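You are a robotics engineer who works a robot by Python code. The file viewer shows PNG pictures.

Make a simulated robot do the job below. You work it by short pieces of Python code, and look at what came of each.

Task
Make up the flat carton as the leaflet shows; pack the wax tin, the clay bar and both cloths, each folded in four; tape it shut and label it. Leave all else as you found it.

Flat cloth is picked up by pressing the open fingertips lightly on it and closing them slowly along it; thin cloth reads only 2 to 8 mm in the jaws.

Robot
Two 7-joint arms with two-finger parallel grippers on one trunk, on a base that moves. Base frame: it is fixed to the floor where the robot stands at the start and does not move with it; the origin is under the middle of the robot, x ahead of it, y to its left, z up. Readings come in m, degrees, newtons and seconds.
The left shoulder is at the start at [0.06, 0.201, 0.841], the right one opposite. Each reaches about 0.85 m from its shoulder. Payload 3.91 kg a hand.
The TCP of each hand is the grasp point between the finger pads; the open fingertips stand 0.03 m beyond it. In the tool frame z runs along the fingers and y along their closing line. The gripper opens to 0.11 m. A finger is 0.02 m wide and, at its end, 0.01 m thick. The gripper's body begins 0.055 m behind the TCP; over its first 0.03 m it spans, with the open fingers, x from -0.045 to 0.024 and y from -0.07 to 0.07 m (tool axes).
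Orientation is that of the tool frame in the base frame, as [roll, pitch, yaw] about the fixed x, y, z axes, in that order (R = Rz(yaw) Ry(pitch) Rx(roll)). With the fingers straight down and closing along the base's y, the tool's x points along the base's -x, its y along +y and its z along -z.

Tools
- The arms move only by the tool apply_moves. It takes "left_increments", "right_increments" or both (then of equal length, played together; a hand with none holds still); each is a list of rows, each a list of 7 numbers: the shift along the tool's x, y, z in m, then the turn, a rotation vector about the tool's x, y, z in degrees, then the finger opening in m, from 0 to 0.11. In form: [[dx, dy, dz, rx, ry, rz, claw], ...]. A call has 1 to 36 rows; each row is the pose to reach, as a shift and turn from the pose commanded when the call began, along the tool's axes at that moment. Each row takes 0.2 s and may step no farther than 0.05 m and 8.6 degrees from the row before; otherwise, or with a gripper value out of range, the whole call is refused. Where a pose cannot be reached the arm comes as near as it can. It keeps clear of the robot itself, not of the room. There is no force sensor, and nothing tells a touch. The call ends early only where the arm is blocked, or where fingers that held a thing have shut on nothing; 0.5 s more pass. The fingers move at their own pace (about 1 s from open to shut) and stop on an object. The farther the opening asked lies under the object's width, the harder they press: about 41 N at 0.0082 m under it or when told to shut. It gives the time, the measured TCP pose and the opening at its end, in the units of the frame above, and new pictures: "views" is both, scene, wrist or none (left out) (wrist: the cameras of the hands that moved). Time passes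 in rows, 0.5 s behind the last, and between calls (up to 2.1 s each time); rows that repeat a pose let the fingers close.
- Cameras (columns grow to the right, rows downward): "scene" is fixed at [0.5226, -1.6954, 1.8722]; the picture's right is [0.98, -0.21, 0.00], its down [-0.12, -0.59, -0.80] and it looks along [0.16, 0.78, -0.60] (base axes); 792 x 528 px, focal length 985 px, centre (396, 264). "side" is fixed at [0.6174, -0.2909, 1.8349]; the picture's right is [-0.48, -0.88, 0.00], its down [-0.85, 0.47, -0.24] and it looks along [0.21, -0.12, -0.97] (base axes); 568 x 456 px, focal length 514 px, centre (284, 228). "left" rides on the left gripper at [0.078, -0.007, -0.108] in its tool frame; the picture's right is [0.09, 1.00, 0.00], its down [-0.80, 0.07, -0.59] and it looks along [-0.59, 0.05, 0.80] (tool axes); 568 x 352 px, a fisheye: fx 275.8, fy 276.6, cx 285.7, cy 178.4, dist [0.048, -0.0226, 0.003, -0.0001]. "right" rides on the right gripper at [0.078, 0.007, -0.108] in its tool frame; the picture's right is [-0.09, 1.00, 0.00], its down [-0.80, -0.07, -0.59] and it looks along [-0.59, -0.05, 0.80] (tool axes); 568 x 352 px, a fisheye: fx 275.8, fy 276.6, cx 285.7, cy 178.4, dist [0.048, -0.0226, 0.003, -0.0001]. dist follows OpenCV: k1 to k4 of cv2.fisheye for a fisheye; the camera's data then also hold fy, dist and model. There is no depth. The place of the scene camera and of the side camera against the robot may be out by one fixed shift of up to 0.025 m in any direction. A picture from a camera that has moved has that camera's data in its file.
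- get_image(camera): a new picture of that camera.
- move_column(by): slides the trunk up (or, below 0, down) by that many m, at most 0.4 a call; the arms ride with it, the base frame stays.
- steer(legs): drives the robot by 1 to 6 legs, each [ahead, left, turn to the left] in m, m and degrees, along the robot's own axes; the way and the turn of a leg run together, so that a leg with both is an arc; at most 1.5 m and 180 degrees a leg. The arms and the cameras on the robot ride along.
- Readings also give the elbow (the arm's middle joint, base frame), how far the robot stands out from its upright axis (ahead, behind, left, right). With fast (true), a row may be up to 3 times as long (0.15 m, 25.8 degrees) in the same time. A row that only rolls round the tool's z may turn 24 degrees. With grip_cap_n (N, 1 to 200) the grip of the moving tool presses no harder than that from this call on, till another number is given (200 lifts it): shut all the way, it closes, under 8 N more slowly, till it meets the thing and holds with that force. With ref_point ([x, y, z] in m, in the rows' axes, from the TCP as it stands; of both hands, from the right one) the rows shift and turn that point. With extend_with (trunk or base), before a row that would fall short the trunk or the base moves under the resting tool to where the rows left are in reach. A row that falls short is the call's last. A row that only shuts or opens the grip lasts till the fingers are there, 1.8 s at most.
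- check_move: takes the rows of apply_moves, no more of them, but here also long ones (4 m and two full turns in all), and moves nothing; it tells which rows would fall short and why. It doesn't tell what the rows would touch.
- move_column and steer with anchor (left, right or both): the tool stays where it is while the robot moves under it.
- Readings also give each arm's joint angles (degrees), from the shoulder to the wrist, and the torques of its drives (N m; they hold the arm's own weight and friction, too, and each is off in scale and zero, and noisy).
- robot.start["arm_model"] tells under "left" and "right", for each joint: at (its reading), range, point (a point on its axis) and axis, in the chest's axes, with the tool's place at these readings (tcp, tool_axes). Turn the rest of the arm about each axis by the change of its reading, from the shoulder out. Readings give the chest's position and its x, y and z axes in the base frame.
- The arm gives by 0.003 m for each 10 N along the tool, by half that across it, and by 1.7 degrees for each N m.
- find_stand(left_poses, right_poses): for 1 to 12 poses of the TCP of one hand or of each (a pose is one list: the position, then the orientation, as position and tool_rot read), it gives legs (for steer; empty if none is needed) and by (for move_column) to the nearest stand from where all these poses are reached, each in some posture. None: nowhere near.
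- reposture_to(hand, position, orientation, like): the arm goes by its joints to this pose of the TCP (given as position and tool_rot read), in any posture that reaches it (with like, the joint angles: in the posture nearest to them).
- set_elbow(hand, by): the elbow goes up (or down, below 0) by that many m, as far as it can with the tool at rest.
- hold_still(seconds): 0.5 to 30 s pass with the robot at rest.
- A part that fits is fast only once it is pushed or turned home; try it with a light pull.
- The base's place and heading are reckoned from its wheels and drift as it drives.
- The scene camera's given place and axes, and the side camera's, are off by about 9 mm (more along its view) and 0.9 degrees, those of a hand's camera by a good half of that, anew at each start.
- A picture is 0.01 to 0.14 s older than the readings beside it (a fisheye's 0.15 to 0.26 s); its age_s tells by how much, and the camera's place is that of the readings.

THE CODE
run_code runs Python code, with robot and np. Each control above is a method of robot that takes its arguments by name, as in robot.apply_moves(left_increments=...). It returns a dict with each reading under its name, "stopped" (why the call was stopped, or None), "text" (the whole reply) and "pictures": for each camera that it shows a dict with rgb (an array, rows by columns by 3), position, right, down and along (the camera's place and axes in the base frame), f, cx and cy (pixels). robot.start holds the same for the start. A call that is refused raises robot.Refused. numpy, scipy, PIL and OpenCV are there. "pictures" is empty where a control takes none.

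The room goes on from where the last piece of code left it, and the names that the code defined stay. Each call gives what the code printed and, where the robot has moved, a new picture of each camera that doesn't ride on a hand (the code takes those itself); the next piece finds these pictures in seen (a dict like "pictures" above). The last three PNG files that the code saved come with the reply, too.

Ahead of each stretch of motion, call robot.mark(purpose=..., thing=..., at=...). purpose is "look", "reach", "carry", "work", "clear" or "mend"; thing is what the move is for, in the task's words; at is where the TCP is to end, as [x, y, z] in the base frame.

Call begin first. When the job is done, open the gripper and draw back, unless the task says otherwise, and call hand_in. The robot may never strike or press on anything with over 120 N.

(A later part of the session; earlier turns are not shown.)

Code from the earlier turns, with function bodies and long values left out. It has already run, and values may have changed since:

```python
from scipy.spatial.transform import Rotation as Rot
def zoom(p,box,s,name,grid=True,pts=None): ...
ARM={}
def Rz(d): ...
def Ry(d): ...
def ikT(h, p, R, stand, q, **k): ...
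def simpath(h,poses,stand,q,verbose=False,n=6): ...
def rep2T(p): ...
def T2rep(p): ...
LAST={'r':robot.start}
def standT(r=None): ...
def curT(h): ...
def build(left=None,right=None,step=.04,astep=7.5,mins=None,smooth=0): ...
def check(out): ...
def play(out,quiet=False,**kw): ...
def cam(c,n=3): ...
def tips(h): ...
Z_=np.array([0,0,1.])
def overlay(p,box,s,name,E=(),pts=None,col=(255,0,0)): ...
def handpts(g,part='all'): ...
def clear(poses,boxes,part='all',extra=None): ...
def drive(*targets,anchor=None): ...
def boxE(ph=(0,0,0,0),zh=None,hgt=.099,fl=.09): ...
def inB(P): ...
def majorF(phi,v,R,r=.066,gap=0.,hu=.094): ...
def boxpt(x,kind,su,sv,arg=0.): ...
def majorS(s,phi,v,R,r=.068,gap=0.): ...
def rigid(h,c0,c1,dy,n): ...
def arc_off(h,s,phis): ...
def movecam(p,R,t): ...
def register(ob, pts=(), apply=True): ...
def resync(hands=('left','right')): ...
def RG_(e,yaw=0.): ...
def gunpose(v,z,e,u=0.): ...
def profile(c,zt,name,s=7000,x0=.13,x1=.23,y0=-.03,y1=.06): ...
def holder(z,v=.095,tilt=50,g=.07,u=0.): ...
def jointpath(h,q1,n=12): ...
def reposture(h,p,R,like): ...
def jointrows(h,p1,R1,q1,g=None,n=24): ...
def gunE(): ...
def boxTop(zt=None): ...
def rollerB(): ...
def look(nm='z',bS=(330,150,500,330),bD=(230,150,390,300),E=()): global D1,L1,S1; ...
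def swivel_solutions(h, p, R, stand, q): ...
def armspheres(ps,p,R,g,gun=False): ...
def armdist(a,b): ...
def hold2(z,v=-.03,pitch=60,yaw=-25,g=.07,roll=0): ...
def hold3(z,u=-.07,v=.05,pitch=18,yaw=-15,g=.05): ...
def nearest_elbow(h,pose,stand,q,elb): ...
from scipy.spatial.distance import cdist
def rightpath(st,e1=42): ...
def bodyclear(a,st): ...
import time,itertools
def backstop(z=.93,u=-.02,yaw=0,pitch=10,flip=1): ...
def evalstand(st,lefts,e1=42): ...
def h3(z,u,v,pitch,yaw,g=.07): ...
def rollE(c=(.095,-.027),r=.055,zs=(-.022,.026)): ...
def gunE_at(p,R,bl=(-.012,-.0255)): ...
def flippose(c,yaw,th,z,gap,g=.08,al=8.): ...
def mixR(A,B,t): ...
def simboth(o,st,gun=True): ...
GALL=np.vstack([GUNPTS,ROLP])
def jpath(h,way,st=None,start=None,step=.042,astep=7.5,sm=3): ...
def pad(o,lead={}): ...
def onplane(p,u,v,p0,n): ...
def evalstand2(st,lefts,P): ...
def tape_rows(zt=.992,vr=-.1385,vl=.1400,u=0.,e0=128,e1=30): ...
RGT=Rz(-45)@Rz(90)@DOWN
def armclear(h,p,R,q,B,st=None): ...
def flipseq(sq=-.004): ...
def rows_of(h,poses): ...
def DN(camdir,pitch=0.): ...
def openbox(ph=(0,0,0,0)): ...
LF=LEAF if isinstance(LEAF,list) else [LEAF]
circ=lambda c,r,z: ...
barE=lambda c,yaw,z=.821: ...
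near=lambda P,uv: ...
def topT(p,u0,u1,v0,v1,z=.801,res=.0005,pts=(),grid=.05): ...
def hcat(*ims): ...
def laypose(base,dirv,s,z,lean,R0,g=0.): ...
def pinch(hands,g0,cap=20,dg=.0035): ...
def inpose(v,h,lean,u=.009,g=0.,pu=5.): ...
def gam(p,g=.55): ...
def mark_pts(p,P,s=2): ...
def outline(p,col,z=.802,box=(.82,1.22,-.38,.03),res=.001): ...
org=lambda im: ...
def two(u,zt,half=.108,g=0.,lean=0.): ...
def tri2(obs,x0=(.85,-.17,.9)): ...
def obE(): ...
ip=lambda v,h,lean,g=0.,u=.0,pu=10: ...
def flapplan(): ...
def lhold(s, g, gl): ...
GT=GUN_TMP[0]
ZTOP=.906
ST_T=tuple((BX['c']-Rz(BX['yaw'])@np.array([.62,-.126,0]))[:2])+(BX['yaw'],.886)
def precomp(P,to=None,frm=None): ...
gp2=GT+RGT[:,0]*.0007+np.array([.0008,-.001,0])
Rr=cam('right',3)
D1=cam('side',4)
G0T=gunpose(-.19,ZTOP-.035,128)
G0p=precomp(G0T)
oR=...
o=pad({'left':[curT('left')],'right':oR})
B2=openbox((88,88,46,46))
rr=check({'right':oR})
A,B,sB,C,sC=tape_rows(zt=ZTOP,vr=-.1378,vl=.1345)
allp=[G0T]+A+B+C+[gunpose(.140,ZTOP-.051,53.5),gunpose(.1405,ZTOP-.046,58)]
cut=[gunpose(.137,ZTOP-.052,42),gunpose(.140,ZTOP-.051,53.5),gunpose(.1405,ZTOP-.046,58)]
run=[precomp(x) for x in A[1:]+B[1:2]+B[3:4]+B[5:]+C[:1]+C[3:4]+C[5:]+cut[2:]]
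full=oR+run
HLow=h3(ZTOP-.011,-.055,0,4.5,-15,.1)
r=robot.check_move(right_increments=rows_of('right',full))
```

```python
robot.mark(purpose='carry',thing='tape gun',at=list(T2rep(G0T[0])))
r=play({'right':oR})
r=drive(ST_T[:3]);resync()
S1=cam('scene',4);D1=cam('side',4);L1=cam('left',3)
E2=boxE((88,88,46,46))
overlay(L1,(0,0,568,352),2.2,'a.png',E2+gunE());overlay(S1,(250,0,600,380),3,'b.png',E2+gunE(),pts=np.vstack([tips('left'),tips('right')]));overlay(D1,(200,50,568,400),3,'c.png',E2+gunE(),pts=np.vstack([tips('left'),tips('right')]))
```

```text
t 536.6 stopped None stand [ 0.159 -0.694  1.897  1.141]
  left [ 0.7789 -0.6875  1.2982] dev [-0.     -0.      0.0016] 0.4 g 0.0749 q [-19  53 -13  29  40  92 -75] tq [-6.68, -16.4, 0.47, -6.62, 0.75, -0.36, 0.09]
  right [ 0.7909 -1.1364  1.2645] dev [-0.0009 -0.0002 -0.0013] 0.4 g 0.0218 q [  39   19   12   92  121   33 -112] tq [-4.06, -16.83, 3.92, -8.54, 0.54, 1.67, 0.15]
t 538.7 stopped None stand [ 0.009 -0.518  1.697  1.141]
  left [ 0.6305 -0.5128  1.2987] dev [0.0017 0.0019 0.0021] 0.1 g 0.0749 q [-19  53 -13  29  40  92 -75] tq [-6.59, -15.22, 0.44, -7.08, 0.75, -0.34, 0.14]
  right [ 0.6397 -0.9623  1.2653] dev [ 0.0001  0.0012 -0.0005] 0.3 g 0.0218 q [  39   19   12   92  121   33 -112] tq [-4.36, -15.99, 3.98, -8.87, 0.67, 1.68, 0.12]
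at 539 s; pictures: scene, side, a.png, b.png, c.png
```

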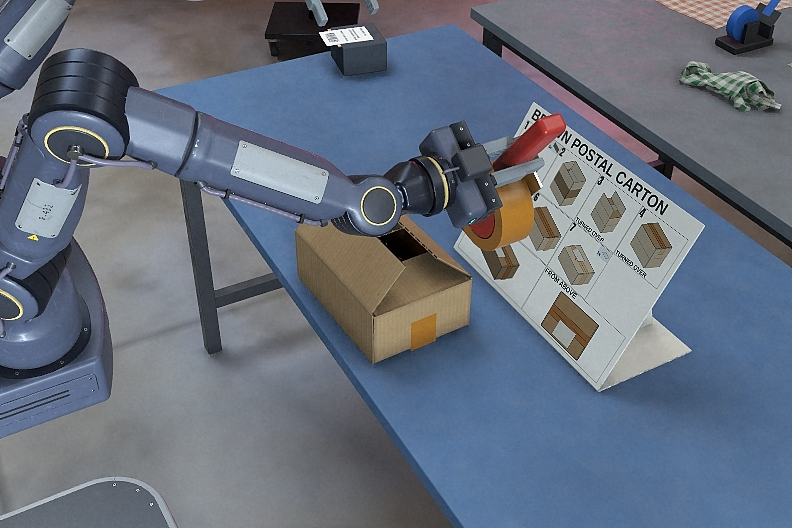

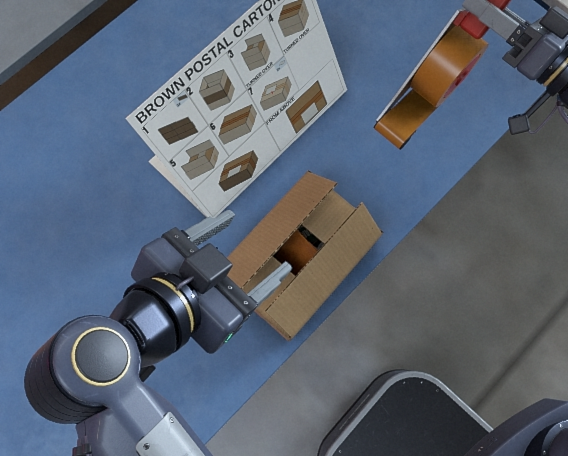

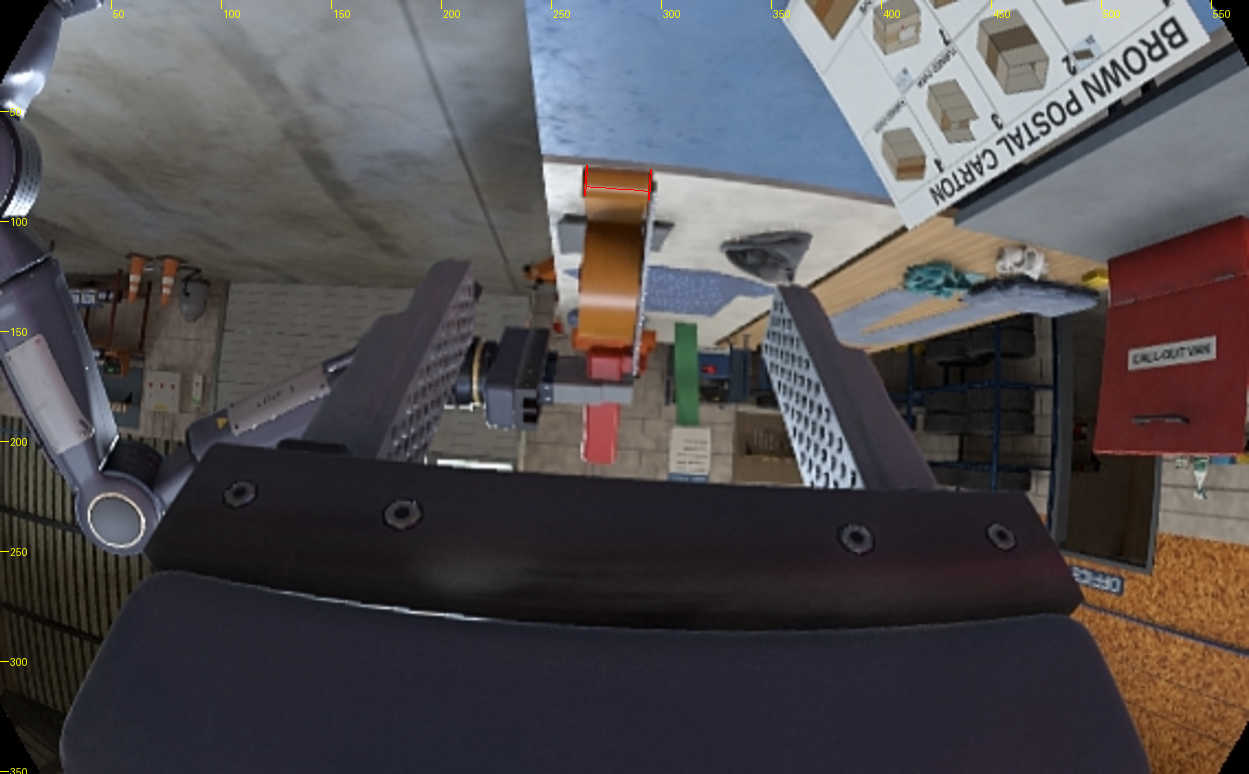

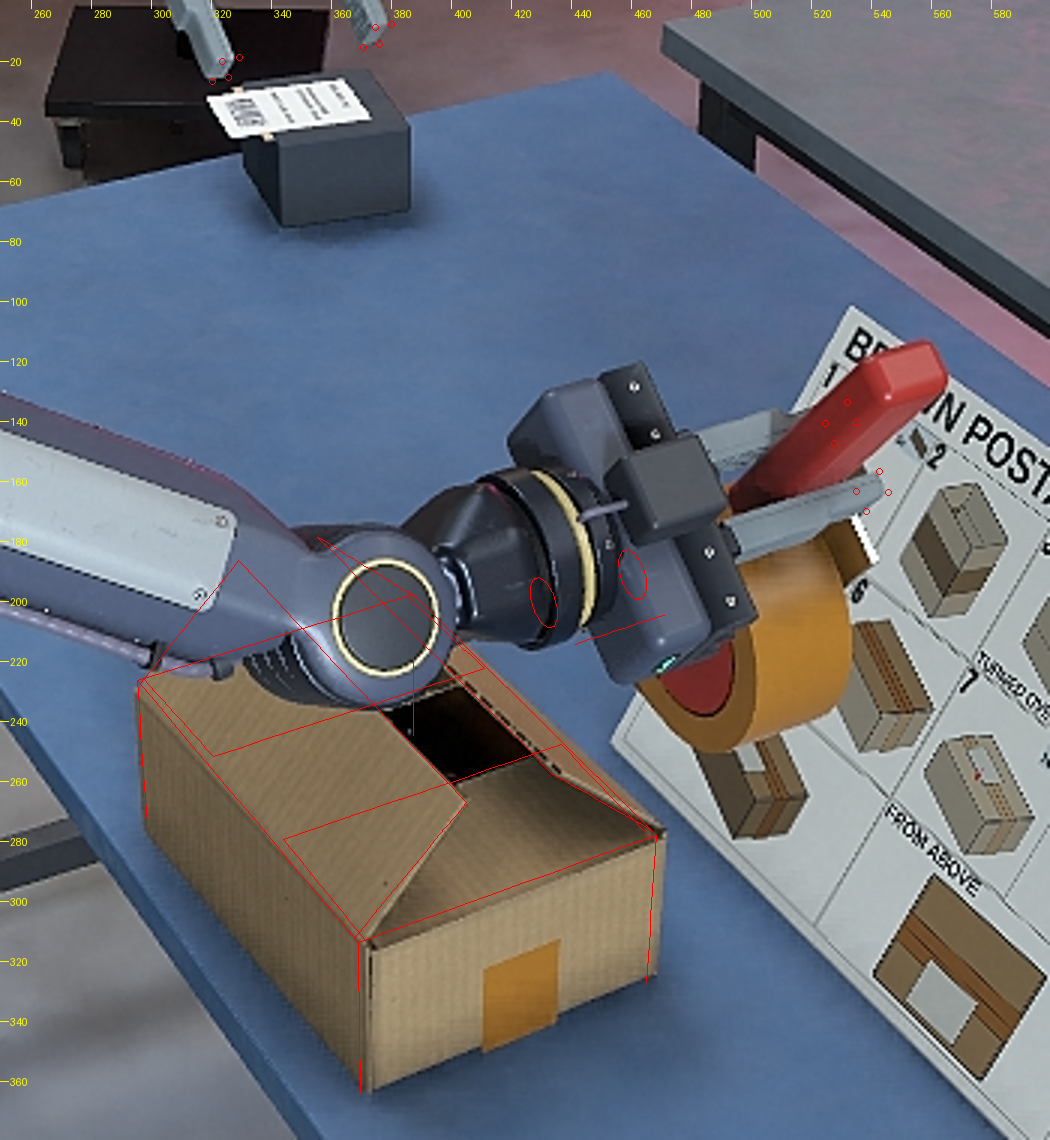

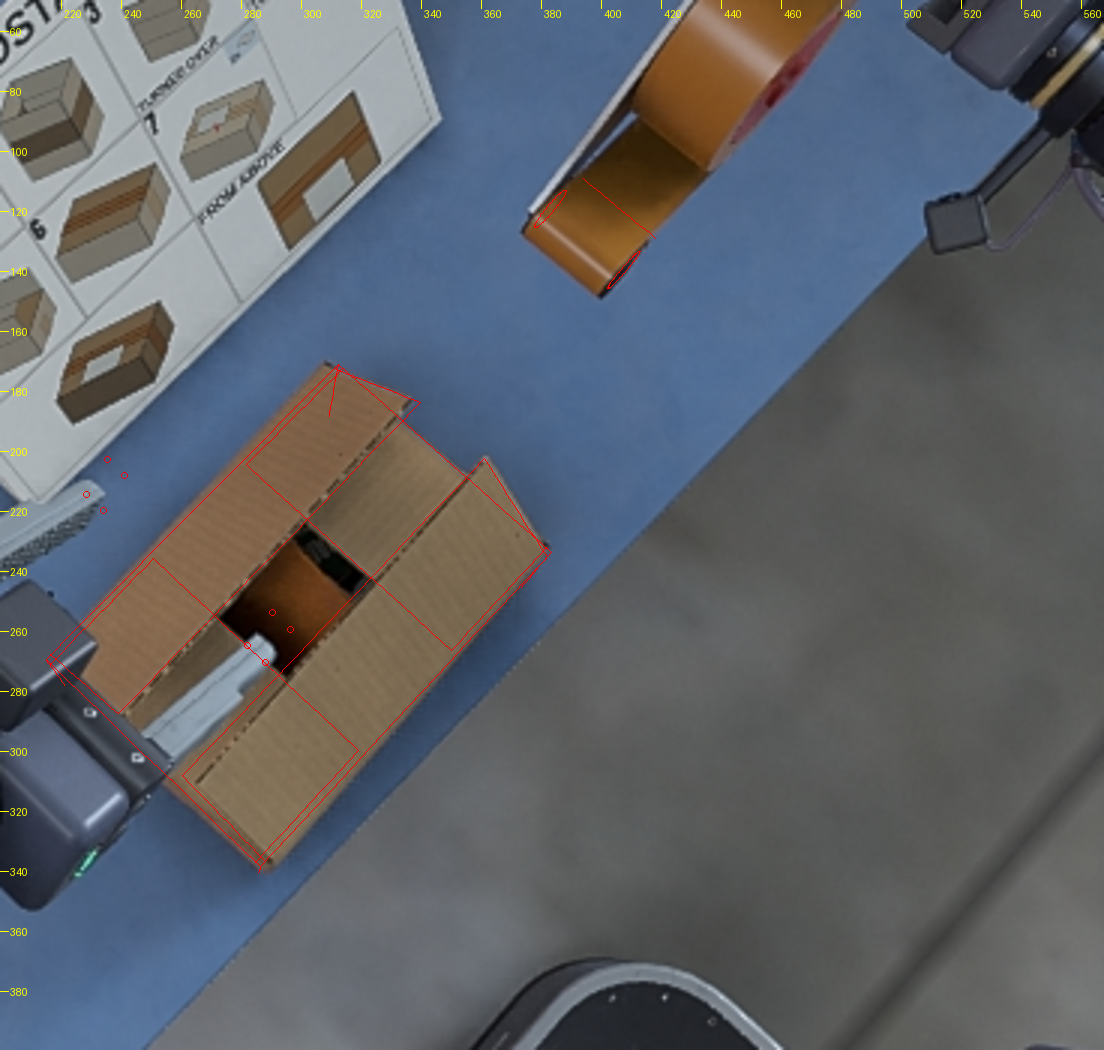

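```python
st=standT();print(ARM['right']['lim'].T)
run=[precomp(x,to=(st[0],st[1],st[2],.886)) for x in A+B]
o=build(right=run,step=.045,astep=8);rr=check(o)
q=np.array(LAST['r']['right_joint angles'])
S=simpath('right',[w[:2] for w in [G0T]+A+B+C+cut],ST_T,q,n=3)
for s in S[::2]: print('  %.4f'%s[0],s[2].round(0),s[3].round(2))
print('swivel now')
for qq,ps in swivel_solutions('right',*curT('right')[:2],st,q): print(qq.round(0),ps[3].round(2))
print(rep2T(np.array(LAST['r']['right_elbow'])))
```

```text
[[-129.  -84. -147.    2. -164. -115. -172.]
 [ 129.  118.  147.  152.  164.  115.  172.]]
17 rows: every row is in reach
  0.0000 [  36.   20.    8.   90.  121.   34. -111.] [ 0.17 -0.88  1.16]
  0.0000 [  22.   20.   -3.   98.  136.   37. -123.] [ 0.18 -0.86  1.17]
  0.0001 [   4.   14.  -17.   96.  134.   28. -125.] [ 0.16 -0.83  1.19]
  0.0001 [ -18.   13.  -36.   95.  135.   25. -130.] [ 0.15 -0.8   1.2 ]
  0.0001 [ -53.   22.  -72.   97.  139.   27. -131.] [ 0.15 -0.72  1.22]
  0.0001 [ -82.   78.  -97.   87.  121.   10. -100.] [ 0.11 -0.43  1.07]
  0.0000 [ -73.   61.  -49.   73.   90.  -31. -115.] [ 0.16 -0.5   1.14]
  0.0000 [ -66.   60.  -35.   70.   82.  -40. -119.] [ 0.19 -0.51  1.14]
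  0.0000 [ -63.   63.  -29.   74.   73.  -45. -110.] [ 0.2  -0.51  1.12]
  0.0000 [-60.  50. -26.  81.  66. -44. -89.] [ 0.2  -0.57  1.17]
swivel now
[ -14.   77. -115.   90.  162.   84.  -48.] [ 0.39 -0.66  1.24]
[ -16.   72. -110.   90.  158.   82.  -53.] [ 0.38 -0.66  1.27]
[ -18.   65. -103.   90.  152.   79.  -60.] [ 0.36 -0.67  1.31]
[  77.   40.   75.   90.  149.   10. -170.] [ 0.13 -1.    1.31]
[  77.   40.   75.   90.  147.   10. -168.] [ 0.13 -1.    1.31]
[  76.   38.   71.   90.  139.   11. -157.] [ 0.13 -1.    1.32]
[  75.   35.   67.   90.  132.   13. -147.] [ 0.13 -0.99  1.34]
[-19.  58. -96.  90. 146.  75. -66.] [ 0.34 -0.68  1.34]
[  72.   32.   61.   90.  126.   16. -138.] [ 0.14 -0.97  1.35]
[  67.   28.   53.   90.  123.   20. -130.] [ 0.14 -0.96  1.37]
[-20.  51. -89.  90. 141.  70. -73.] [ 0.32 -0.7   1.37]
[  61.   25.   43.   90.  121.   24. -123.] [ 0.15 -0.94  1.38]
[-19.  44. -81.  90. 137.  65. -79.] [ 0.3  -0.72  1.4 ]
[  54.   23.   33.   90.  120.   27. -119.] [ 0.16 -0.92  1.4 ]
[  47.   22.   22.   90.  120.   30. -115.] [ 0.16 -0.91  1.41]
[-16.  38. -72.  90. 133.  60. -85.] [ 0.27 -0.75  1.41]
[  39.   21.   12.   90.  121.   33. -112.] [ 0.17 -0.89  1.41]
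[  31.   21.    1.   90.  121.   36. -109.] [ 0.18 -0.88  1.42]
[-12.  33. -62.  90. 130.  55. -90.] [ 0.25 -0.77  1.42]
[  23.   21.  -10.   90.  122.   38. -106.] [ 0.19 -0.86  1.42]
[  15.   22.  -21.   90.  123.   41. -104.] [ 0.2  -0.85  1.43]
[ -7.  28. -52.  90. 127.  51. -94.] [ 0.23 -0.8   1.43]
[   7.   23.  -31.   90.  124.   44. -101.] [ 0.21 -0.83  1.43]
[ -1.  25. -42.  90. 125.  47. -98.] [ 0.22 -0.82  1.43]
[ 0.1687 -0.8909  1.417 ]
at 539 s; pictures: scene, side
```

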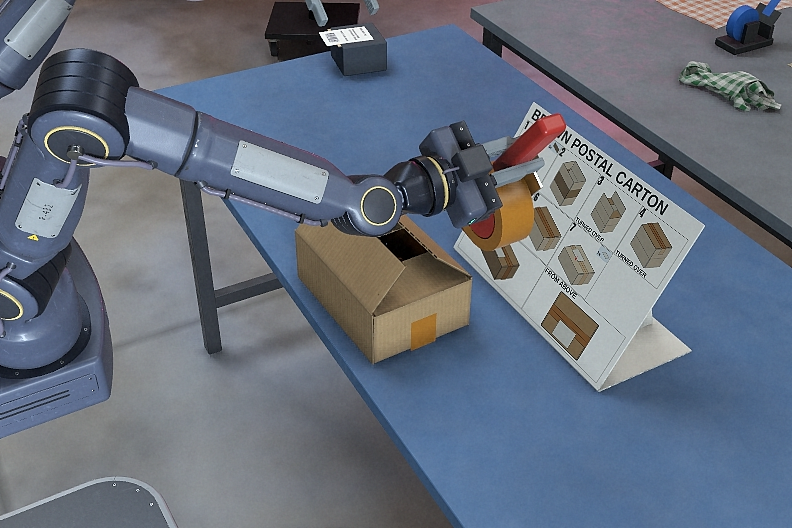

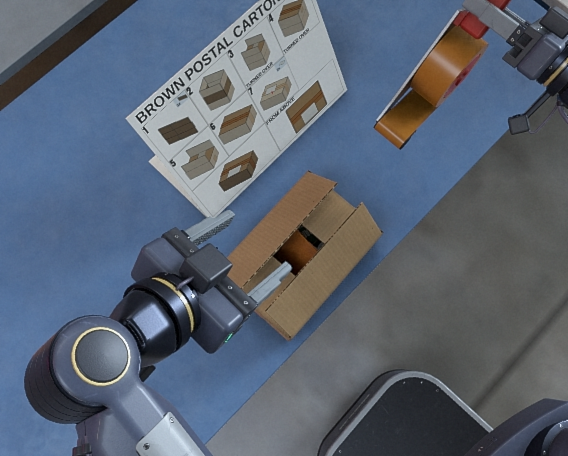

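```python
p,R,_=curT('right');qt,e_,ps=ikT('right',p,R,st,np.array([54,23,33,90,-60,-27,61.]),it=80);print(qt.round(0),e_)
jp=jointpath('right',qt,n=13)
print('gun-box/leaf',clear(jp,B2+LF,extra=GALL));print(np.array([w[0] for w in jp]).round(2).tolist())
pl,Rl,gl=curT('left');aL=armspheres(ikT('left',pl,Rl,st,np.array(LAST['r']['left_joint angles']))[2],pl,Rl,gl)
print([round(float(cdist(aL[0],w[0]+GALL@w[1].T).min()),2) for w in jp])
```

```text
[ 54.  23.  33.  90. -60. -27.  61.] 4.260629951698501e-05
gun-box/leaf [0.164 0.136 0.122 0.111 0.109 0.113 0.116 0.126 0.139 0.151 0.16  0.162 0.162]
[[0.63, -0.96, 1.27], [0.63, -0.95, 1.24], [0.63, -0.94, 1.21], [0.62, -0.95, 1.19], [0.61, -0.96, 1.17], [0.61, -0.98, 1.16], [0.61, -1.0, 1.17], [0.61, -1.01, 1.18], [0.62, -1.02, 1.19], [0.63, -1.02, 1.21], [0.63, -1.01, 1.23], [0.64, -0.99, 1.25], [0.64, -0.96, 1.26]]
[0.3, 0.3, 0.31, 0.32, 0.34, 0.36, 0.38, 0.39, 0.4, 0.39, 0.37, 0.34, 0.31]
at 539 s; pictures: none, as the robot has not moved
```

```python
robot.mark(purpose='carry',thing='tape gun',at=list(T2rep(G0T[0])))
try:
    r=reposture('right',p,R,qt)
except robot.Refused as ex: print('refused',ex)
```

```text
refused it found no way there; nothing moved
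at 539 s; pictures: scene, side
```

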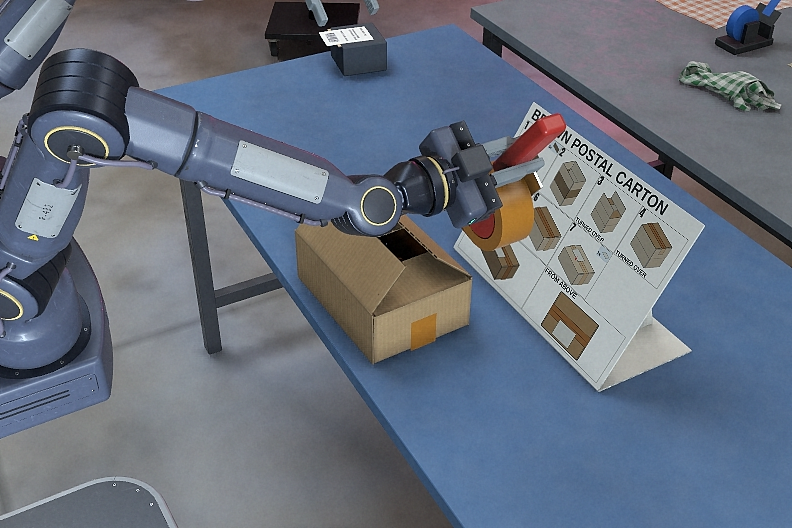

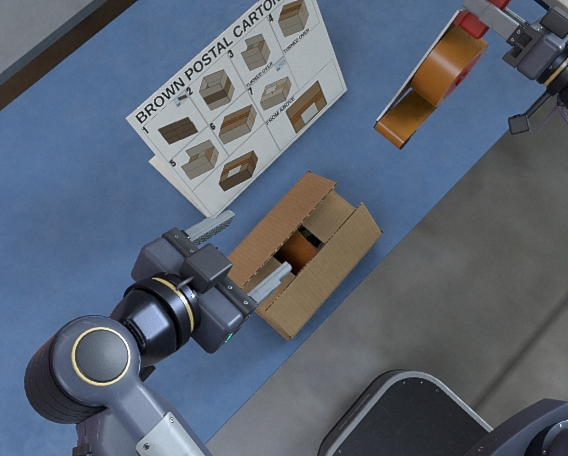

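```python
sols=swivel_solutions('right',p,R,st,qt)
for qq,ps in sols:
    jp=jointpath('right',qq,n=13);P_=np.array([w[0] for w in jp])
    print(qq.round(0),ps[3].round(2),'dip %.3f dev %.3f'%(p[2]-P_[:,2].min(),np.linalg.norm(P_-p,axis=1).max()),'turn %.0f'%max(np.degrees(Rot.from_matrix(w[1]@R.T).magnitude()) for w in jp))
```

```text
[ 80.  52.  90.  90.  38. -11. -72.] [ 0.13 -1.03  1.25] dip 0.091 dev 0.130 turn 20
[ 80.  50.  88.  90.  29.  -9. -61.] [ 0.13 -1.03  1.26] dip 0.091 dev 0.127 turn 21
[ 79.  49.  86.  90.  21.  -9. -51.] [ 0.13 -1.03  1.27] dip 0.093 dev 0.126 turn 22
[ 79.  47.  84.  90.  12.  -8. -40.] [ 0.13 -1.02  1.27] dip 0.095 dev 0.125 turn 23
[ 79.  46.  83.  90.   3.  -8. -30.] [ 0.13 -1.02  1.28] dip 0.097 dev 0.125 turn 23
[ 79.  44.  81.  90.  -6.  -8. -19.] [ 0.13 -1.02  1.29] dip 0.100 dev 0.124 turn 24
[ 78.  43.  79.  90. -15.  -8.  -9.] [ 0.13 -1.01  1.3 ] dip 0.103 dev 0.124 turn 25
[ 78.  42.  77.  90. -24.  -9.   2.] [ 0.13 -1.01  1.3 ] dip 0.106 dev 0.123 turn 26
[ -18.   65. -103.   90.  -28.  -79.  120.] [ 0.36 -0.67  1.31] dip 0.255 dev 0.344 turn 71
[ 77.  40.  75.  90. -33. -10.  12.] [ 0.13 -1.    1.31] dip 0.108 dev 0.121 turn 26
[ 76.  38.  71.  90. -41. -11.  23.] [ 0.13 -1.    1.32] dip 0.109 dev 0.118 turn 27
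[ 75.  35.  67.  90. -48. -13.  33.] [ 0.13 -0.99  1.34] dip 0.109 dev 0.115 turn 27
[-19.  58. -96.  90. -34. -75. 113.] [ 0.34 -0.68  1.34] dip 0.233 dev 0.309 turn 66
[ 72.  32.  61.  90. -54. -16.  42.] [ 0.14 -0.97  1.35] dip 0.108 dev 0.110 turn 28
[ 67.  28.  53.  90. -57. -20.  50.] [ 0.14 -0.96  1.37] dip 0.105 dev 0.107 turn 29
[-20.  51. -89.  90. -39. -70. 107.] [ 0.32 -0.7   1.37] dip 0.210 dev 0.275 turn 61
[ 61.  25.  43.  90. -59. -24.  57.] [ 0.15 -0.94  1.38] dip 0.101 dev 0.106 turn 29
[-19.  44. -81.  90. -43. -65. 101.] [ 0.3  -0.72  1.4 ] dip 0.187 dev 0.243 turn 56
[ 54.  23.  33.  90. -60. -27.  61.] [ 0.16 -0.92  1.4 ] dip 0.100 dev 0.108 turn 31
[ 47.  22.  22.  90. -60. -30.  65.] [ 0.16 -0.91  1.41] dip 0.100 dev 0.111 turn 32
[-16.  38. -72.  90. -47. -60.  95.] [ 0.27 -0.75  1.41] dip 0.166 dev 0.215 turn 51
[ 39.  21.  12.  90. -59. -33.  68.] [ 0.17 -0.89  1.41] dip 0.100 dev 0.116 turn 33
[ 31.  21.   1.  90. -59. -36.  71.] [ 0.18 -0.88  1.42] dip 0.102 dev 0.121 turn 34
[-12.  33. -62.  90. -50. -55.  90.] [ 0.25 -0.77  1.42] dip 0.148 dev 0.190 turn 48
[ 23.  21. -10.  90. -58. -38.  74.] [ 0.19 -0.86  1.42] dip 0.105 dev 0.127 turn 36
[ 15.  22. -21.  90. -57. -41.  76.] [ 0.2  -0.85  1.43] dip 0.109 dev 0.134 turn 38
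[ -7.  28. -52.  90. -53. -51.  86.] [ 0.23 -0.8   1.43] dip 0.133 dev 0.171 turn 44
[  7.  23. -31.  90. -56. -44.  79.] [ 0.21 -0.83  1.43] dip 0.114 dev 0.144 turn 40
[ -1.  25. -42.  90. -55. -47.  82.] [ 0.22 -0.82  1.43] dip 0.122 dev 0.155 turn 42
at 539 s; pictures: none, as the robot has not moved
```

```python
pT=p+np.array([0,-.01,-.12]);qt,e_,ps=ikT('right',pT,R,st,np.array([54,35,33,100,-40,-35,45.]),it=80);print(qt.round(0),e_,ps[3].round(2))
for qq,ps in swivel_solutions('right',pT,R,st,qt):
    jp=jointpath('right',qq,n=13);P_=np.array([w[0] for w in jp])
    print(qq.round(0),ps[3].round(2),'dip %.3f'%(pT[2]-P_[:,2].min()),'clear %.3f'%clear(jp,B2+LF,extra=GALL).min(),'z %.3f'%min((w[0]+GALL@w[1].T)[:,2].min() for w in jp))
```

```text
[ 58.  37.  32.  93. -54. -38.  44.] 6.257298553651325e-05 [ 0.19 -0.97  1.34]
[ 81.  77.  95.  93.  31. -14. -91.] [ 0.13 -1.05  1.1 ] dip 0.059 clear -0.001 z 0.937
[ 81.  75.  92.  93.  23. -12. -80.] [ 0.13 -1.05  1.11] dip 0.061 clear -0.001 z 0.936
[ 81.  73.  90.  93.  15. -12. -69.] [ 0.13 -1.05  1.13] dip 0.063 clear -0.001 z 0.933
[ 81.  71.  88.  93.   6. -11. -59.] [ 0.13 -1.05  1.14] dip 0.066 clear -0.001 z 0.931
[ 81.  69.  86.  93.  -2. -11. -48.] [ 0.13 -1.05  1.15] dip 0.070 clear -0.001 z 0.928
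[ 81.  67.  84.  93. -11. -11. -37.] [ 0.13 -1.05  1.16] dip 0.073 clear -0.001 z 0.925
[ 81.  65.  82.  93. -19. -12. -27.] [ 0.13 -1.05  1.17] dip 0.076 clear 0.004 z 0.922
[ 80.  63.  79.  93. -28. -13. -16.] [ 0.13 -1.05  1.19] dip 0.079 clear 0.010 z 0.920
[ 80.  60.  76.  93. -35. -15.  -5.] [ 0.14 -1.04  1.2 ] dip 0.081 clear 0.020 z 0.918
[ -9.  82. -99.  93. -10. -86. 117.] [ 0.4  -0.67  1.21] dip 0.204 clear 0.079 z 0.794
[ 78.  57.  72.  93. -42. -17.   5.] [ 0.14 -1.04  1.22] dip 0.082 clear 0.033 z 0.918
[-10.  75. -92.  93. -16. -84. 109.] [ 0.39 -0.69  1.24] dip 0.184 clear 0.079 z 0.813
[ 77.  53.  67.  93. -48. -20.  15.] [ 0.14 -1.03  1.24] dip 0.080 clear 0.047 z 0.919
[ 74.  48.  60.  93. -52. -24.  24.] [ 0.15 -1.02  1.27] dip 0.076 clear 0.062 z 0.924
[ -9.  68. -85.  93. -22. -82. 102.] [ 0.38 -0.7   1.28] dip 0.163 clear 0.079 z 0.833
[ 70.  44.  51.  93. -54. -29.  32.] [ 0.16 -1.    1.3 ] dip 0.070 clear 0.073 z 0.930
[ -8.  61. -77.  93. -27. -78.  95.] [ 0.37 -0.72  1.31] dip 0.142 clear 0.079 z 0.852
[ 64.  40.  42.  93. -54. -33.  38.] [ 0.18 -0.99  1.32] dip 0.062 clear 0.079 z 0.935
[ 58.  37.  32.  93. -54. -38.  44.] [ 0.19 -0.97  1.34] dip 0.056 clear 0.079 z 0.938
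[ -6.  54. -69.  93. -32. -75.  89.] [ 0.35 -0.75  1.34] dip 0.121 clear 0.079 z 0.871
[ 51.  35.  22.  93. -53. -42.  48.] [ 0.2  -0.95  1.35] dip 0.052 clear 0.079 z 0.940
[ -2.  49. -60.  93. -36. -71.  83.] [ 0.33 -0.78  1.36] dip 0.102 clear 0.079 z 0.889
[ 44.  34.  11.  93. -52. -45.  52.] [ 0.22 -0.93  1.36] dip 0.050 clear 0.079 z 0.941
[  2.  44. -51.  93. -40. -67.  77.] [ 0.31 -0.8   1.37] dip 0.086 clear 0.079 z 0.904
[ 36.  33.   1.  93. -51. -49.  56.] [ 0.23 -0.91  1.37] dip 0.050 clear 0.079 z 0.940
[ 29.  34. -10.  93. -49. -52.  60.] [ 0.24 -0.89  1.37] dip 0.051 clear 0.079 z 0.937
[  8.  40. -41.  93. -43. -63.  72.] [ 0.29 -0.83  1.38] dip 0.073 clear 0.079 z 0.917
[ 22.  35. -20.  93. -47. -56.  64.] [ 0.26 -0.87  1.38] dip 0.055 clear 0.079 z 0.933
[ 15.  37. -31.  93. -45. -59.  68.] [ 0.27 -0.85  1.38] dip 0.063 clear 0.079 z 0.927
at 539 s; pictures: none, as the robot has not moved
```

```python
res=[]
for dz,pt,dv in itertools.product((-.1,-.05,0,.05,.1,.15),(0,10,20),(0,-.06)):
    pT=p+np.array([0,dv,dz]);RT_=Ry(pt)@R
    q1,e_,ps=ikT('right',pT,RT_,st,np.array([54,25,33,90,-55,-27,55.]),it=80)
    if e_>1e-3: continue
    for qq,ps in swivel_solutions('right',pT,RT_,st,q1):
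        if qq[5]>-8 or qq[0]<25: continue
        jp=jointpath('right',qq,n=11);P_=np.array([w[0] for w in jp])
        L_=np.linalg.norm(np.diff(P_,axis=0),axis=1).sum()
        dip=min(p[2],pT[2])-P_[:,2].min()
        if dip<.035: res.append((L_+abs(dz+.0)*(dz>0)+pt*.003,dz,pt,dv,qq.round(0),round(dip,3),round(L_,3),float(clear(jp,B2+LF,extra=GALL).min())))
res.sort(key=lambda x:x[0])
for x in res[:14]: print(x[1:])
```

```text
(-0.1, 20, 0, array([ 53.,  28.,  32.,  90., -87., -11.,  85.]), np.float64(0.035), np.float64(0.249), 0.087)
(-0.1, 20, 0, array([ 46.,  26.,  22.,  90., -85., -15.,  86.]), np.float64(0.032), np.float64(0.258), 0.087)
(-0.1, 20, 0, array([ 38.,  25.,  11.,  90., -82., -19.,  88.]), np.float64(0.03), np.float64(0.27), 0.087)
(-0.1, 20, -0.06, array([  63.,   34.,   42.,   80., -129.,  -13.,  120.]), np.float64(0.033), np.float64(0.275), 0.102)
(-0.1, 20, -0.06, array([  60.,   32.,   35.,   80., -120.,  -16.,  114.]), np.float64(0.029), np.float64(0.277), 0.106)
(-0.1, 20, -0.06, array([  55.,   30.,   27.,   80., -112.,  -19.,  109.]), np.float64(0.025), np.float64(0.283), 0.11)
(-0.1, 20, 0, array([ 30.,  25.,   0.,  90., -81., -22.,  89.]), np.float64(0.03), np.float64(0.285), 0.087)
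(-0.1, 20, -0.06, array([  49.,   29.,   18.,   80., -105.,  -22.,  106.]), np.float64(0.022), np.float64(0.294), 0.114)
(-0.1, 20, -0.06, array([ 42.,  28.,   8.,  80., -99., -25., 104.]), np.float64(0.022), np.float64(0.309), 0.116)
(-0.1, 10, -0.06, array([ 39.,  30.,   1.,  84., -73., -36.,  80.]), np.float64(0.035), np.float64(0.343), 0.112)
(-0.1, 20, -0.06, array([ 35.,  28.,  -3.,  80., -94., -29., 103.]), np.float64(0.023), np.float64(0.327), 0.117)
(-0.1, 20, -0.06, array([ 28.,  29., -13.,  80., -90., -33., 103.]), np.float64(0.026), np.float64(0.348), 0.116)
(0.15, 10, 0, array([  45.,   15.,   32.,   67., -157.,  -23.,  167.]), np.float64(0.032), np.float64(0.323), 0.147)
(0.15, 10, 0, array([  39.,   14.,   23.,   67., -150.,  -24.,  162.]), np.float64(0.032), np.float64(0.326), 0.148)
at 539 s; pictures: none, as the robot has not moved
```

```python
pT=p+np.array([0,-.01,-.10]);RT_=Ry(20)@R
qt,e_,ps=ikT('right',pT,RT_,st,np.array([46,26,22,90,-85,-15,86.]),it=80);print(qt.round(0),e_)
try:
    r=reposture('right',pT,RT_,qt)
    ok=True
except robot.Refused as ex: print('refused',ex);ok=False
if ok and r['right_joint angles'][5]<0:
    o=build(right=[(pT,R,0.)],astep=6);rr=check(o)
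    if 'every row' in rr['text']: r=play(o)
```

```text
[ 47.  27.  21.  88. -89. -16.  91.] 2.11252725973954e-05
refused it found no way there; nothing moved
at 539 s; pictures: scene, side
```

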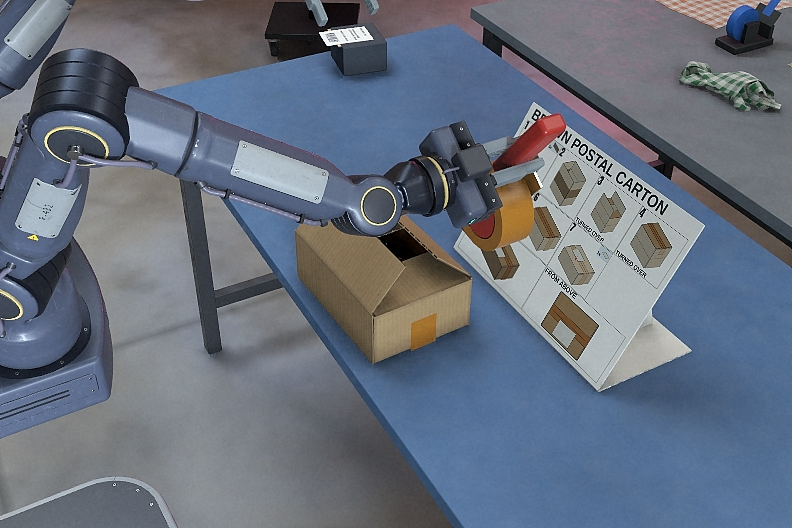

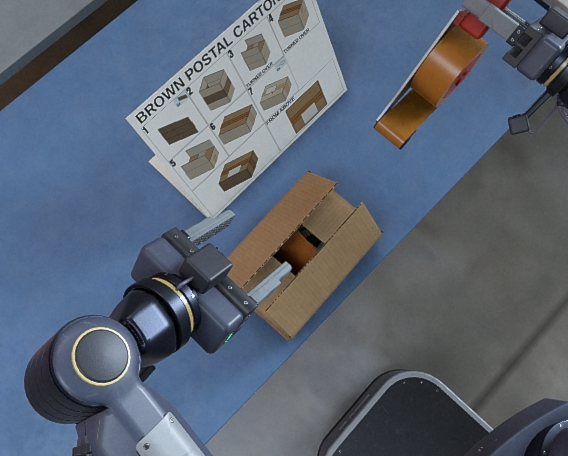

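```python
import inspect
A,B,sB,C,sC=tape_rows(zt=ZTOP,vr=-.1378,vl=.1345)
print(ZTOP,ST_T,standT())
full=A+B+C+cut
def simfrom(q,verbose=False):
    q=ikT('right',*G0T[:2],ST_T,np.array(q,float),it=80)[0]
    S=simpath('right',[(p,R) for p,R,g in full],ST_T,q,n=5)
    print('start',q.round(0),'err %.4f mar %.0f'%(max(x[0] for x in S),min(x[1] for x in S)))
    for i in (1,6,8,9,10,15,len(S)-1): print('    ',i,S[i][2].round(0),S[i][3].round(2))
for q in ([39,19,12,92,121,33,-112],[54,23,33,90,-60,-27,61],[80,53,91,90,39,-11,-74],[80,53,91,90,-141,11,106]):
    simfrom(q)
q=np.array(LAST['r']['right_joint angles'])
for s in swivel_solutions('right',*curT('right')[:2],standT(),q): print(s[0].round(0),s[1][3].round(3))
```

```text
0.906 (np.float64(0.010034939971257817), np.float64(-0.5119485289577264), 1.7, 0.886) (np.float64(0.008655779581722194), np.float64(-0.5178095889085893), np.float64(1.6970064611853541), 1.1412)
start [  39.   21.   12.   90.  121.   33. -112.] err 0.0001 mar 27
     1 [  19.   20.   -7.   98.  135.   38. -121.] [ 0.19 -0.85  1.17]
     6 [ -46.   22.  -71.   96.  133.   31. -119.] [ 0.16 -0.73  1.21]
     8 [ -74.   68. -104.   98.  137.   30. -109.] [ 0.15 -0.47  1.11]
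     9 [ -81.   80. -100.   87.  116.   12.  -93.] [ 0.12 -0.42  1.05]
     10 [ -76.   63.  -58.   75.   93.  -25. -110.] [ 0.14 -0.48  1.13]
     15 [ -61.   62.  -24.   74.   70.  -48. -111.] [ 0.21 -0.52  1.13]
     18 [-56.  47. -21.  83.  64. -46. -87.] [ 0.21 -0.59  1.17]
start [ 54.  23.  33.  90. -59. -27.  61.] err 0.0000 mar 50
     1 [ 44.  21.  26.  98. -42. -31.  46.] [ 0.17 -0.9   1.15]
     6 [ 22.  10.  15.  96. -25. -17.  17.] [ 0.13 -0.84  1.19]
     8 [-31.  19.  -9.  98.  45. -33. -76.] [ 0.17 -0.76  1.21]
     9 [ -47.   36.  -12.   87.   60.  -45. -100.] [ 0.21 -0.67  1.19]
     10 [ -55.   50.  -15.   75.   68.  -49. -117.] [ 0.22 -0.58  1.16]
     15 [ -58.   61.  -20.   74.   68.  -50. -112.] [ 0.22 -0.53  1.13]
     18 [-55.  47. -19.  83.  63. -46. -88.] [ 0.21 -0.6   1.17]
start [ 80.  53.  91.  90.  39. -11. -74.] err 0.0000 mar 48
     1 [ 77.  52.  88.  98.  19. -20. -52.] [ 0.14 -1.02  0.99]
     6 [ 58.  18.  61.  96.   7. -15. -26.] [ 0.13 -0.9   1.16]
     8 [ -2.  20.  27.  98.  46. -41. -89.] [ 0.19 -0.81  1.19]
     9 [ -26.   36.   19.   87.   53.  -56. -109.] [ 0.25 -0.72  1.17]
     10 [ -42.   49.    7.   75.   59.  -58. -123.] [ 0.26 -0.62  1.15]
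     15 [ -57.   60.  -17.   74.   66.  -52. -113.] [ 0.23 -0.53  1.13]
     18 [-54.  46. -18.  83.  63. -47. -88.] [ 0.21 -0.6   1.17]
start [  80.   53.   91.   90. -141.   11.  106.] err 0.0000 mar 26
     1 [  74.   72.  106.   98. -138.   31.   84.] [ 0.17 -1.03  0.88]
     6 [  67.   47.   99.   96. -132.   33.   81.] [ 0.18 -1.    1.03]
     8 [  23.   33.   67.   98. -136.   54.   73.] [ 0.25 -0.87  1.13]
     9 [ -13.   41.   40.   87. -133.   64.   63.] [ 0.29 -0.74  1.14]
     10 [ -37.   50.   17.   75. -126.   62.   54.] [ 0.28 -0.63  1.14]
     15 [ -65.   64.  -34.   74. -105.   43.   71.] [ 0.19 -0.5   1.12]
     18 [ -64.   50.  -35.   83. -112.   39.   97.] [ 0.18 -0.56  1.17]
[ -14.   77. -115.   90.  162.   84.  -48.] [ 0.391 -0.661  1.242]
[ -16.   72. -110.   90.  158.   82.  -53.] [ 0.381 -0.662  1.269]
[ -18.   65. -103.   90.  152.   79.  -60.] [ 0.364 -0.668  1.307]
[  77.   40.   75.   90.  149.   10. -170.] [ 0.129 -1.004  1.311]
[  77.   40.   75.   90.  147.   10. -168.] [ 0.129 -1.002  1.314]
[  76.   38.   71.   90.  139.   11. -157.] [ 0.13  -0.995  1.324]
[  75.   35.   67.   90.  132.   13. -147.] [ 0.133 -0.986  1.338]
[-19.  58. -96.  90. 146.  75. -66.] [ 0.343 -0.681  1.341]
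[  72.   32.   61.   90.  126.   16. -138.] [ 0.136 -0.972  1.354]
[  67.   28.   53.   90.  123.   20. -130.] [ 0.142 -0.956  1.37 ]
[-20.  51. -89.  90. 141.  70. -73.] [ 0.321 -0.699  1.371]
[  61.   25.   43.   90.  121.   24. -123.] [ 0.149 -0.939  1.385]
[-19.  44. -81.  90. 137.  65. -79.] [ 0.297 -0.722  1.395]
[  54.   23.   33.   90.  120.   27. -119.] [ 0.157 -0.923  1.397]
[  47.   22.   22.   90.  120.   30. -115.] [ 0.164 -0.907  1.406]
[-16.  38. -72.  90. 133.  60. -85.] [ 0.273 -0.747  1.412]
[  39.   21.   12.   90.  121.   33. -112.] [ 0.172 -0.893  1.413]
[  31.   21.    1.   90.  121.   36. -109.] [ 0.179 -0.879  1.419]
[-12.  33. -62.  90. 130.  55. -90.] [ 0.252 -0.772  1.423]
[  23.   21.  -10.   90.  122.   38. -106.] [ 0.188 -0.865  1.423]
[  15.   22.  -21.   90.  123.   41. -104.] [ 0.197 -0.85   1.427]
[ -7.  28. -52.  90. 127.  51. -94.] [ 0.234 -0.795  1.428]
[   7.   23.  -31.   90.  124.   44. -101.] [ 0.207 -0.834  1.429]
[ -1.  25. -42.  90. 125.  47. -98.] [ 0.219 -0.816  1.43 ]
at 539 s; pictures: none, as the robot has not moved
```

```python
q0=np.array(LAST['r']['right_joint angles']);p0,R0,_=curT('right');st=standT()
res=[]
for dz in (0,.04,.08,.12,.16,.2,.255):
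    P=p0-np.array([0,0,dz])
    for qg in ([80,53,91,90,39,-11,-74],[54,23,33,90,-60,-27,61]):
        for q1,ps in swivel_solutions('right',P,R0,st,np.array(qg,float)):
            if q1[5]>0: continue
            jp=jointpath('right',q1,21);zs=np.array([x[0][2] for x in jp]);PP=np.array([x[0] for x in jp])
            dip=min(zs[0],zs[-1])-zs.min();dev=np.linalg.norm(PP[:,:2]-PP[0,:2],axis=1).max()
            res.append((dip,dz,dev,q1.round(0),ps[3].round(2)))
for dz in (0,.04,.08,.12,.16,.2,.255):
    rr=sorted([x for x in res if x[1]==dz],key=lambda x:x[0])
    for x in rr[:4]: print('dz',dz,'dip %.3f dev %.3f'%(x[0],x[2]),x[3],x[4])
```

```text
dz 0 dip 0.091 dev 0.093 [ 80.  52.  90.  90.  38. -11. -72.] [ 0.13 -1.03  1.25]
dz 0 dip 0.091 dev 0.094 [ 80.  53.  90.  90.  39. -11. -74.] [ 0.13 -1.03  1.24]
dz 0 dip 0.091 dev 0.088 [ 80.  51.  88.  90.  31. -10. -63.] [ 0.13 -1.03  1.26]
dz 0 dip 0.091 dev 0.088 [ 80.  50.  88.  90.  29.  -9. -61.] [ 0.13 -1.03  1.26]
dz 0.04 dip 0.070 dev 0.320 [  57.  104.  145.   93.   48.  -56. -149.] [ 0.26 -0.94  0.97]
dz 0.04 dip 0.077 dev 0.297 [  61.  101.  139.   93.   50.  -52. -145.] [ 0.24 -0.96  0.98]
dz 0.04 dip 0.083 dev 0.076 [ 47.  25.  20.  93. -55. -35.  58.] [ 0.18 -0.92  1.39]
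dz 0.04 dip 0.083 dev 0.087 [ 39.  24.  10.  93. -55. -38.  62.] [ 0.19 -0.9   1.4 ]
dz 0.08 dip 0.044 dev 0.326 [  58.  110.  145.   94.   48.  -53. -153.] [ 0.25 -0.92  0.94]
dz 0.08 dip 0.052 dev 0.304 [  62.  108.  140.   94.   49.  -50. -149.] [ 0.23 -0.94  0.95]
dz 0.08 dip 0.062 dev 0.271 [  67.  103.  131.   94.   51.  -44. -143.] [ 0.21 -0.97  0.97]
dz 0.08 dip 0.067 dev 0.093 [ 39.  29.   8.  94. -52. -42.  56.] [ 0.2  -0.91  1.39]
dz 0.12 dip 0.015 dev 0.329 [  59.  116.  145.   94.   48.  -51. -158.] [ 0.24 -0.91  0.91]
dz 0.12 dip 0.027 dev 0.302 [  64.  113.  138.   94.   50.  -46. -153.] [ 0.22 -0.93  0.92]
dz 0.12 dip 0.039 dev 0.270 [  69.  108.  130.   94.   51.  -41. -147.] [ 0.2  -0.96  0.94]
dz 0.12 dip 0.048 dev 0.239 [  73.  102.  122.   94.   52.  -35. -139.] [ 0.18 -0.98  0.97]
dz 0.16 dip 0.004 dev 0.289 [  67.  116.  134.   94.   52.  -41. -156.] [ 0.2  -0.93  0.91]
dz 0.16 dip 0.016 dev 0.261 [  71.  112.  126.   94.   52.  -36. -150.] [ 0.18 -0.95  0.92]
dz 0.16 dip 0.027 dev 0.231 [  75.  106.  119.   94.   52.  -31. -143.] [ 0.17 -0.98  0.95]
dz 0.16 dip 0.034 dev 0.205 [  77.  101.  112.   94.   50.  -26. -134.] [ 0.15 -1.    0.97]
dz 0.2 dip 0.000 dev 0.254 [  73.  116.  124.   93.   54.  -32. -156.] [ 0.17 -0.94  0.9 ]
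dz 0.2 dip 0.000 dev 0.245 [  74.  114.  122.   93.   54.  -31. -154.] [ 0.17 -0.94  0.91]
dz 0.2 dip 0.005 dev 0.218 [  77.  109.  115.   93.   53.  -25. -146.] [ 0.15 -0.97  0.93]
dz 0.2 dip 0.013 dev 0.195 [  79.  104.  108.   93.   49.  -21. -136.] [ 0.14 -0.99  0.95]
dz 0.255 dip 0.000 dev 0.208 [  78.  115.  113.   90.   59.  -21. -158.] [ 0.14 -0.95  0.91]
dz 0.255 dip 0.000 dev 0.187 [  80.  110.  106.   90.   55.  -16. -149.] [ 0.14 -0.97  0.92]
dz 0.255 dip 0.000 dev 0.173 [  81.  107.  102.   90.   49.  -13. -138.] [ 0.13 -0.98  0.94]
dz 0.255 dip 0.000 dev 0.164 [  82.  104.   99.   90.   42.  -11. -128.] [ 0.13 -0.99  0.96]
at 539 s; pictures: none, as the robot has not moved
```

```python
for dz in (.12,.16,.2):
    rr=sorted([x for x in res if x[1]==dz and x[3][4]<0 and 30<x[3][0]<75],key=lambda x:x[3][0])
    for x in rr[::2]:
        jp=jointpath('right',x[3],21);cl=clear([(p,R,.022) for p,R,g in jp],B2+LF,extra=GALL);cl2=clear([(p,R,.022) for p,R,g in jp],B2+LF)
        zmin=min((p+GALL@R.T)[:,2].min() for p,R,g in jp)
        print('dz',dz,'dip %.3f dev %.3f'%(x[0],x[2]),x[3],x[4],'clear',cl.min(),cl2.min(),'zmin %.3f'%zmin)
```

```text
dz 0.12 dip 0.052 dev 0.111 [ 32.  33.  -4.  95. -48. -50.  56.] [ 0.24 -0.9   1.37] clear 0.069 0.192 zmin 0.936
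dz 0.12 dip 0.052 dev 0.087 [ 47.  34.  18.  95. -51. -43.  48.] [ 0.21 -0.94  1.36] clear 0.064 0.188 zmin 0.940
dz 0.12 dip 0.056 dev 0.073 [ 54.  36.  27.  95. -51. -40.  44.] [ 0.2  -0.96  1.34] clear 0.065 0.189 zmin 0.935
dz 0.12 dip 0.061 dev 0.056 [ 61.  39.  38.  95. -52. -36.  38.] [ 0.18 -0.98  1.33] clear 0.063 0.187 zmin 0.931
dz 0.12 dip 0.068 dev 0.037 [ 67.  42.  48.  94. -51. -31.  32.] [ 0.17 -1.    1.31] clear 0.075 0.195 zmin 0.933
dz 0.12 dip 0.075 dev 0.030 [ 71.  46.  56.  95. -49. -27.  25.] [ 0.16 -1.01  1.28] clear 0.061 0.185 zmin 0.924
dz 0.16 dip 0.036 dev 0.119 [ 33.  38.  -5.  94. -47. -55.  53.] [ 0.26 -0.91  1.35] clear 0.065 0.176 zmin 0.909
dz 0.16 dip 0.038 dev 0.094 [ 47.  39.  16.  94. -50. -48.  45.] [ 0.23 -0.95  1.33] clear 0.058 0.171 zmin 0.911
dz 0.16 dip 0.042 dev 0.079 [ 54.  41.  26.  94. -51. -44.  40.] [ 0.21 -0.97  1.32] clear 0.059 0.17 zmin 0.906
dz 0.16 dip 0.049 dev 0.060 [ 61.  44.  36.  94. -52. -39.  35.] [ 0.19 -0.99  1.3 ] clear 0.061 0.171 zmin 0.899
dz 0.16 dip 0.057 dev 0.041 [ 66.  47.  45.  94. -52. -35.  29.] [ 0.18 -1.01  1.28] clear 0.06 0.17 zmin 0.898
dz 0.16 dip 0.065 dev 0.029 [ 71.  52.  55.  94. -51. -30.  22.] [ 0.17 -1.02  1.25] clear 0.053 0.167 zmin 0.894
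dz 0.2 dip 0.020 dev 0.126 [ 33.  44.  -6.  93. -45. -59.  51.] [ 0.27 -0.91  1.33] clear 0.05 0.152 zmin 0.877
dz 0.2 dip 0.024 dev 0.100 [ 47.  45.  14.  93. -50. -51.  42.] [ 0.24 -0.96  1.31] clear 0.048 0.151 zmin 0.872
dz 0.2 dip 0.029 dev 0.085 [ 54.  46.  24.  93. -52. -47.  38.] [ 0.22 -0.98  1.29] clear 0.053 0.156 zmin 0.873
dz 0.2 dip 0.037 dev 0.066 [ 61.  49.  34.  93. -53. -42.  33.] [ 0.21 -1.    1.27] clear 0.055 0.158 zmin 0.867
dz 0.2 dip 0.046 dev 0.045 [ 66.  52.  44.  93. -54. -37.  27.] [ 0.19 -1.01  1.25] clear 0.053 0.154 zmin 0.870
dz 0.2 dip 0.055 dev 0.026 [ 71.  57.  52.  93. -54. -32.  20.] [ 0.17 -1.03  1.22] clear 0.052 0.154 zmin 0.859
at 539 s; pictures: none, as the robot has not moved
```

```python
robot.mark(purpose='reach',thing='carton top seam with the tape gun',at=list(T2rep(G0T[0])))
x=[x for x in res if x[1]==.16 and x[3][4]<0 and abs(x[3][0]-54)<2][0]
try:
    r=reposture('right',p0-np.array([0,0,.16]),R0,x[3])
    print(r['right_joint angles'],r['right_elbow'])
except robot.Refused as e: print('REFUSED',e)
```

```text
REFUSED it found no way there; nothing moved
at 539 s; pictures: scene, side
```

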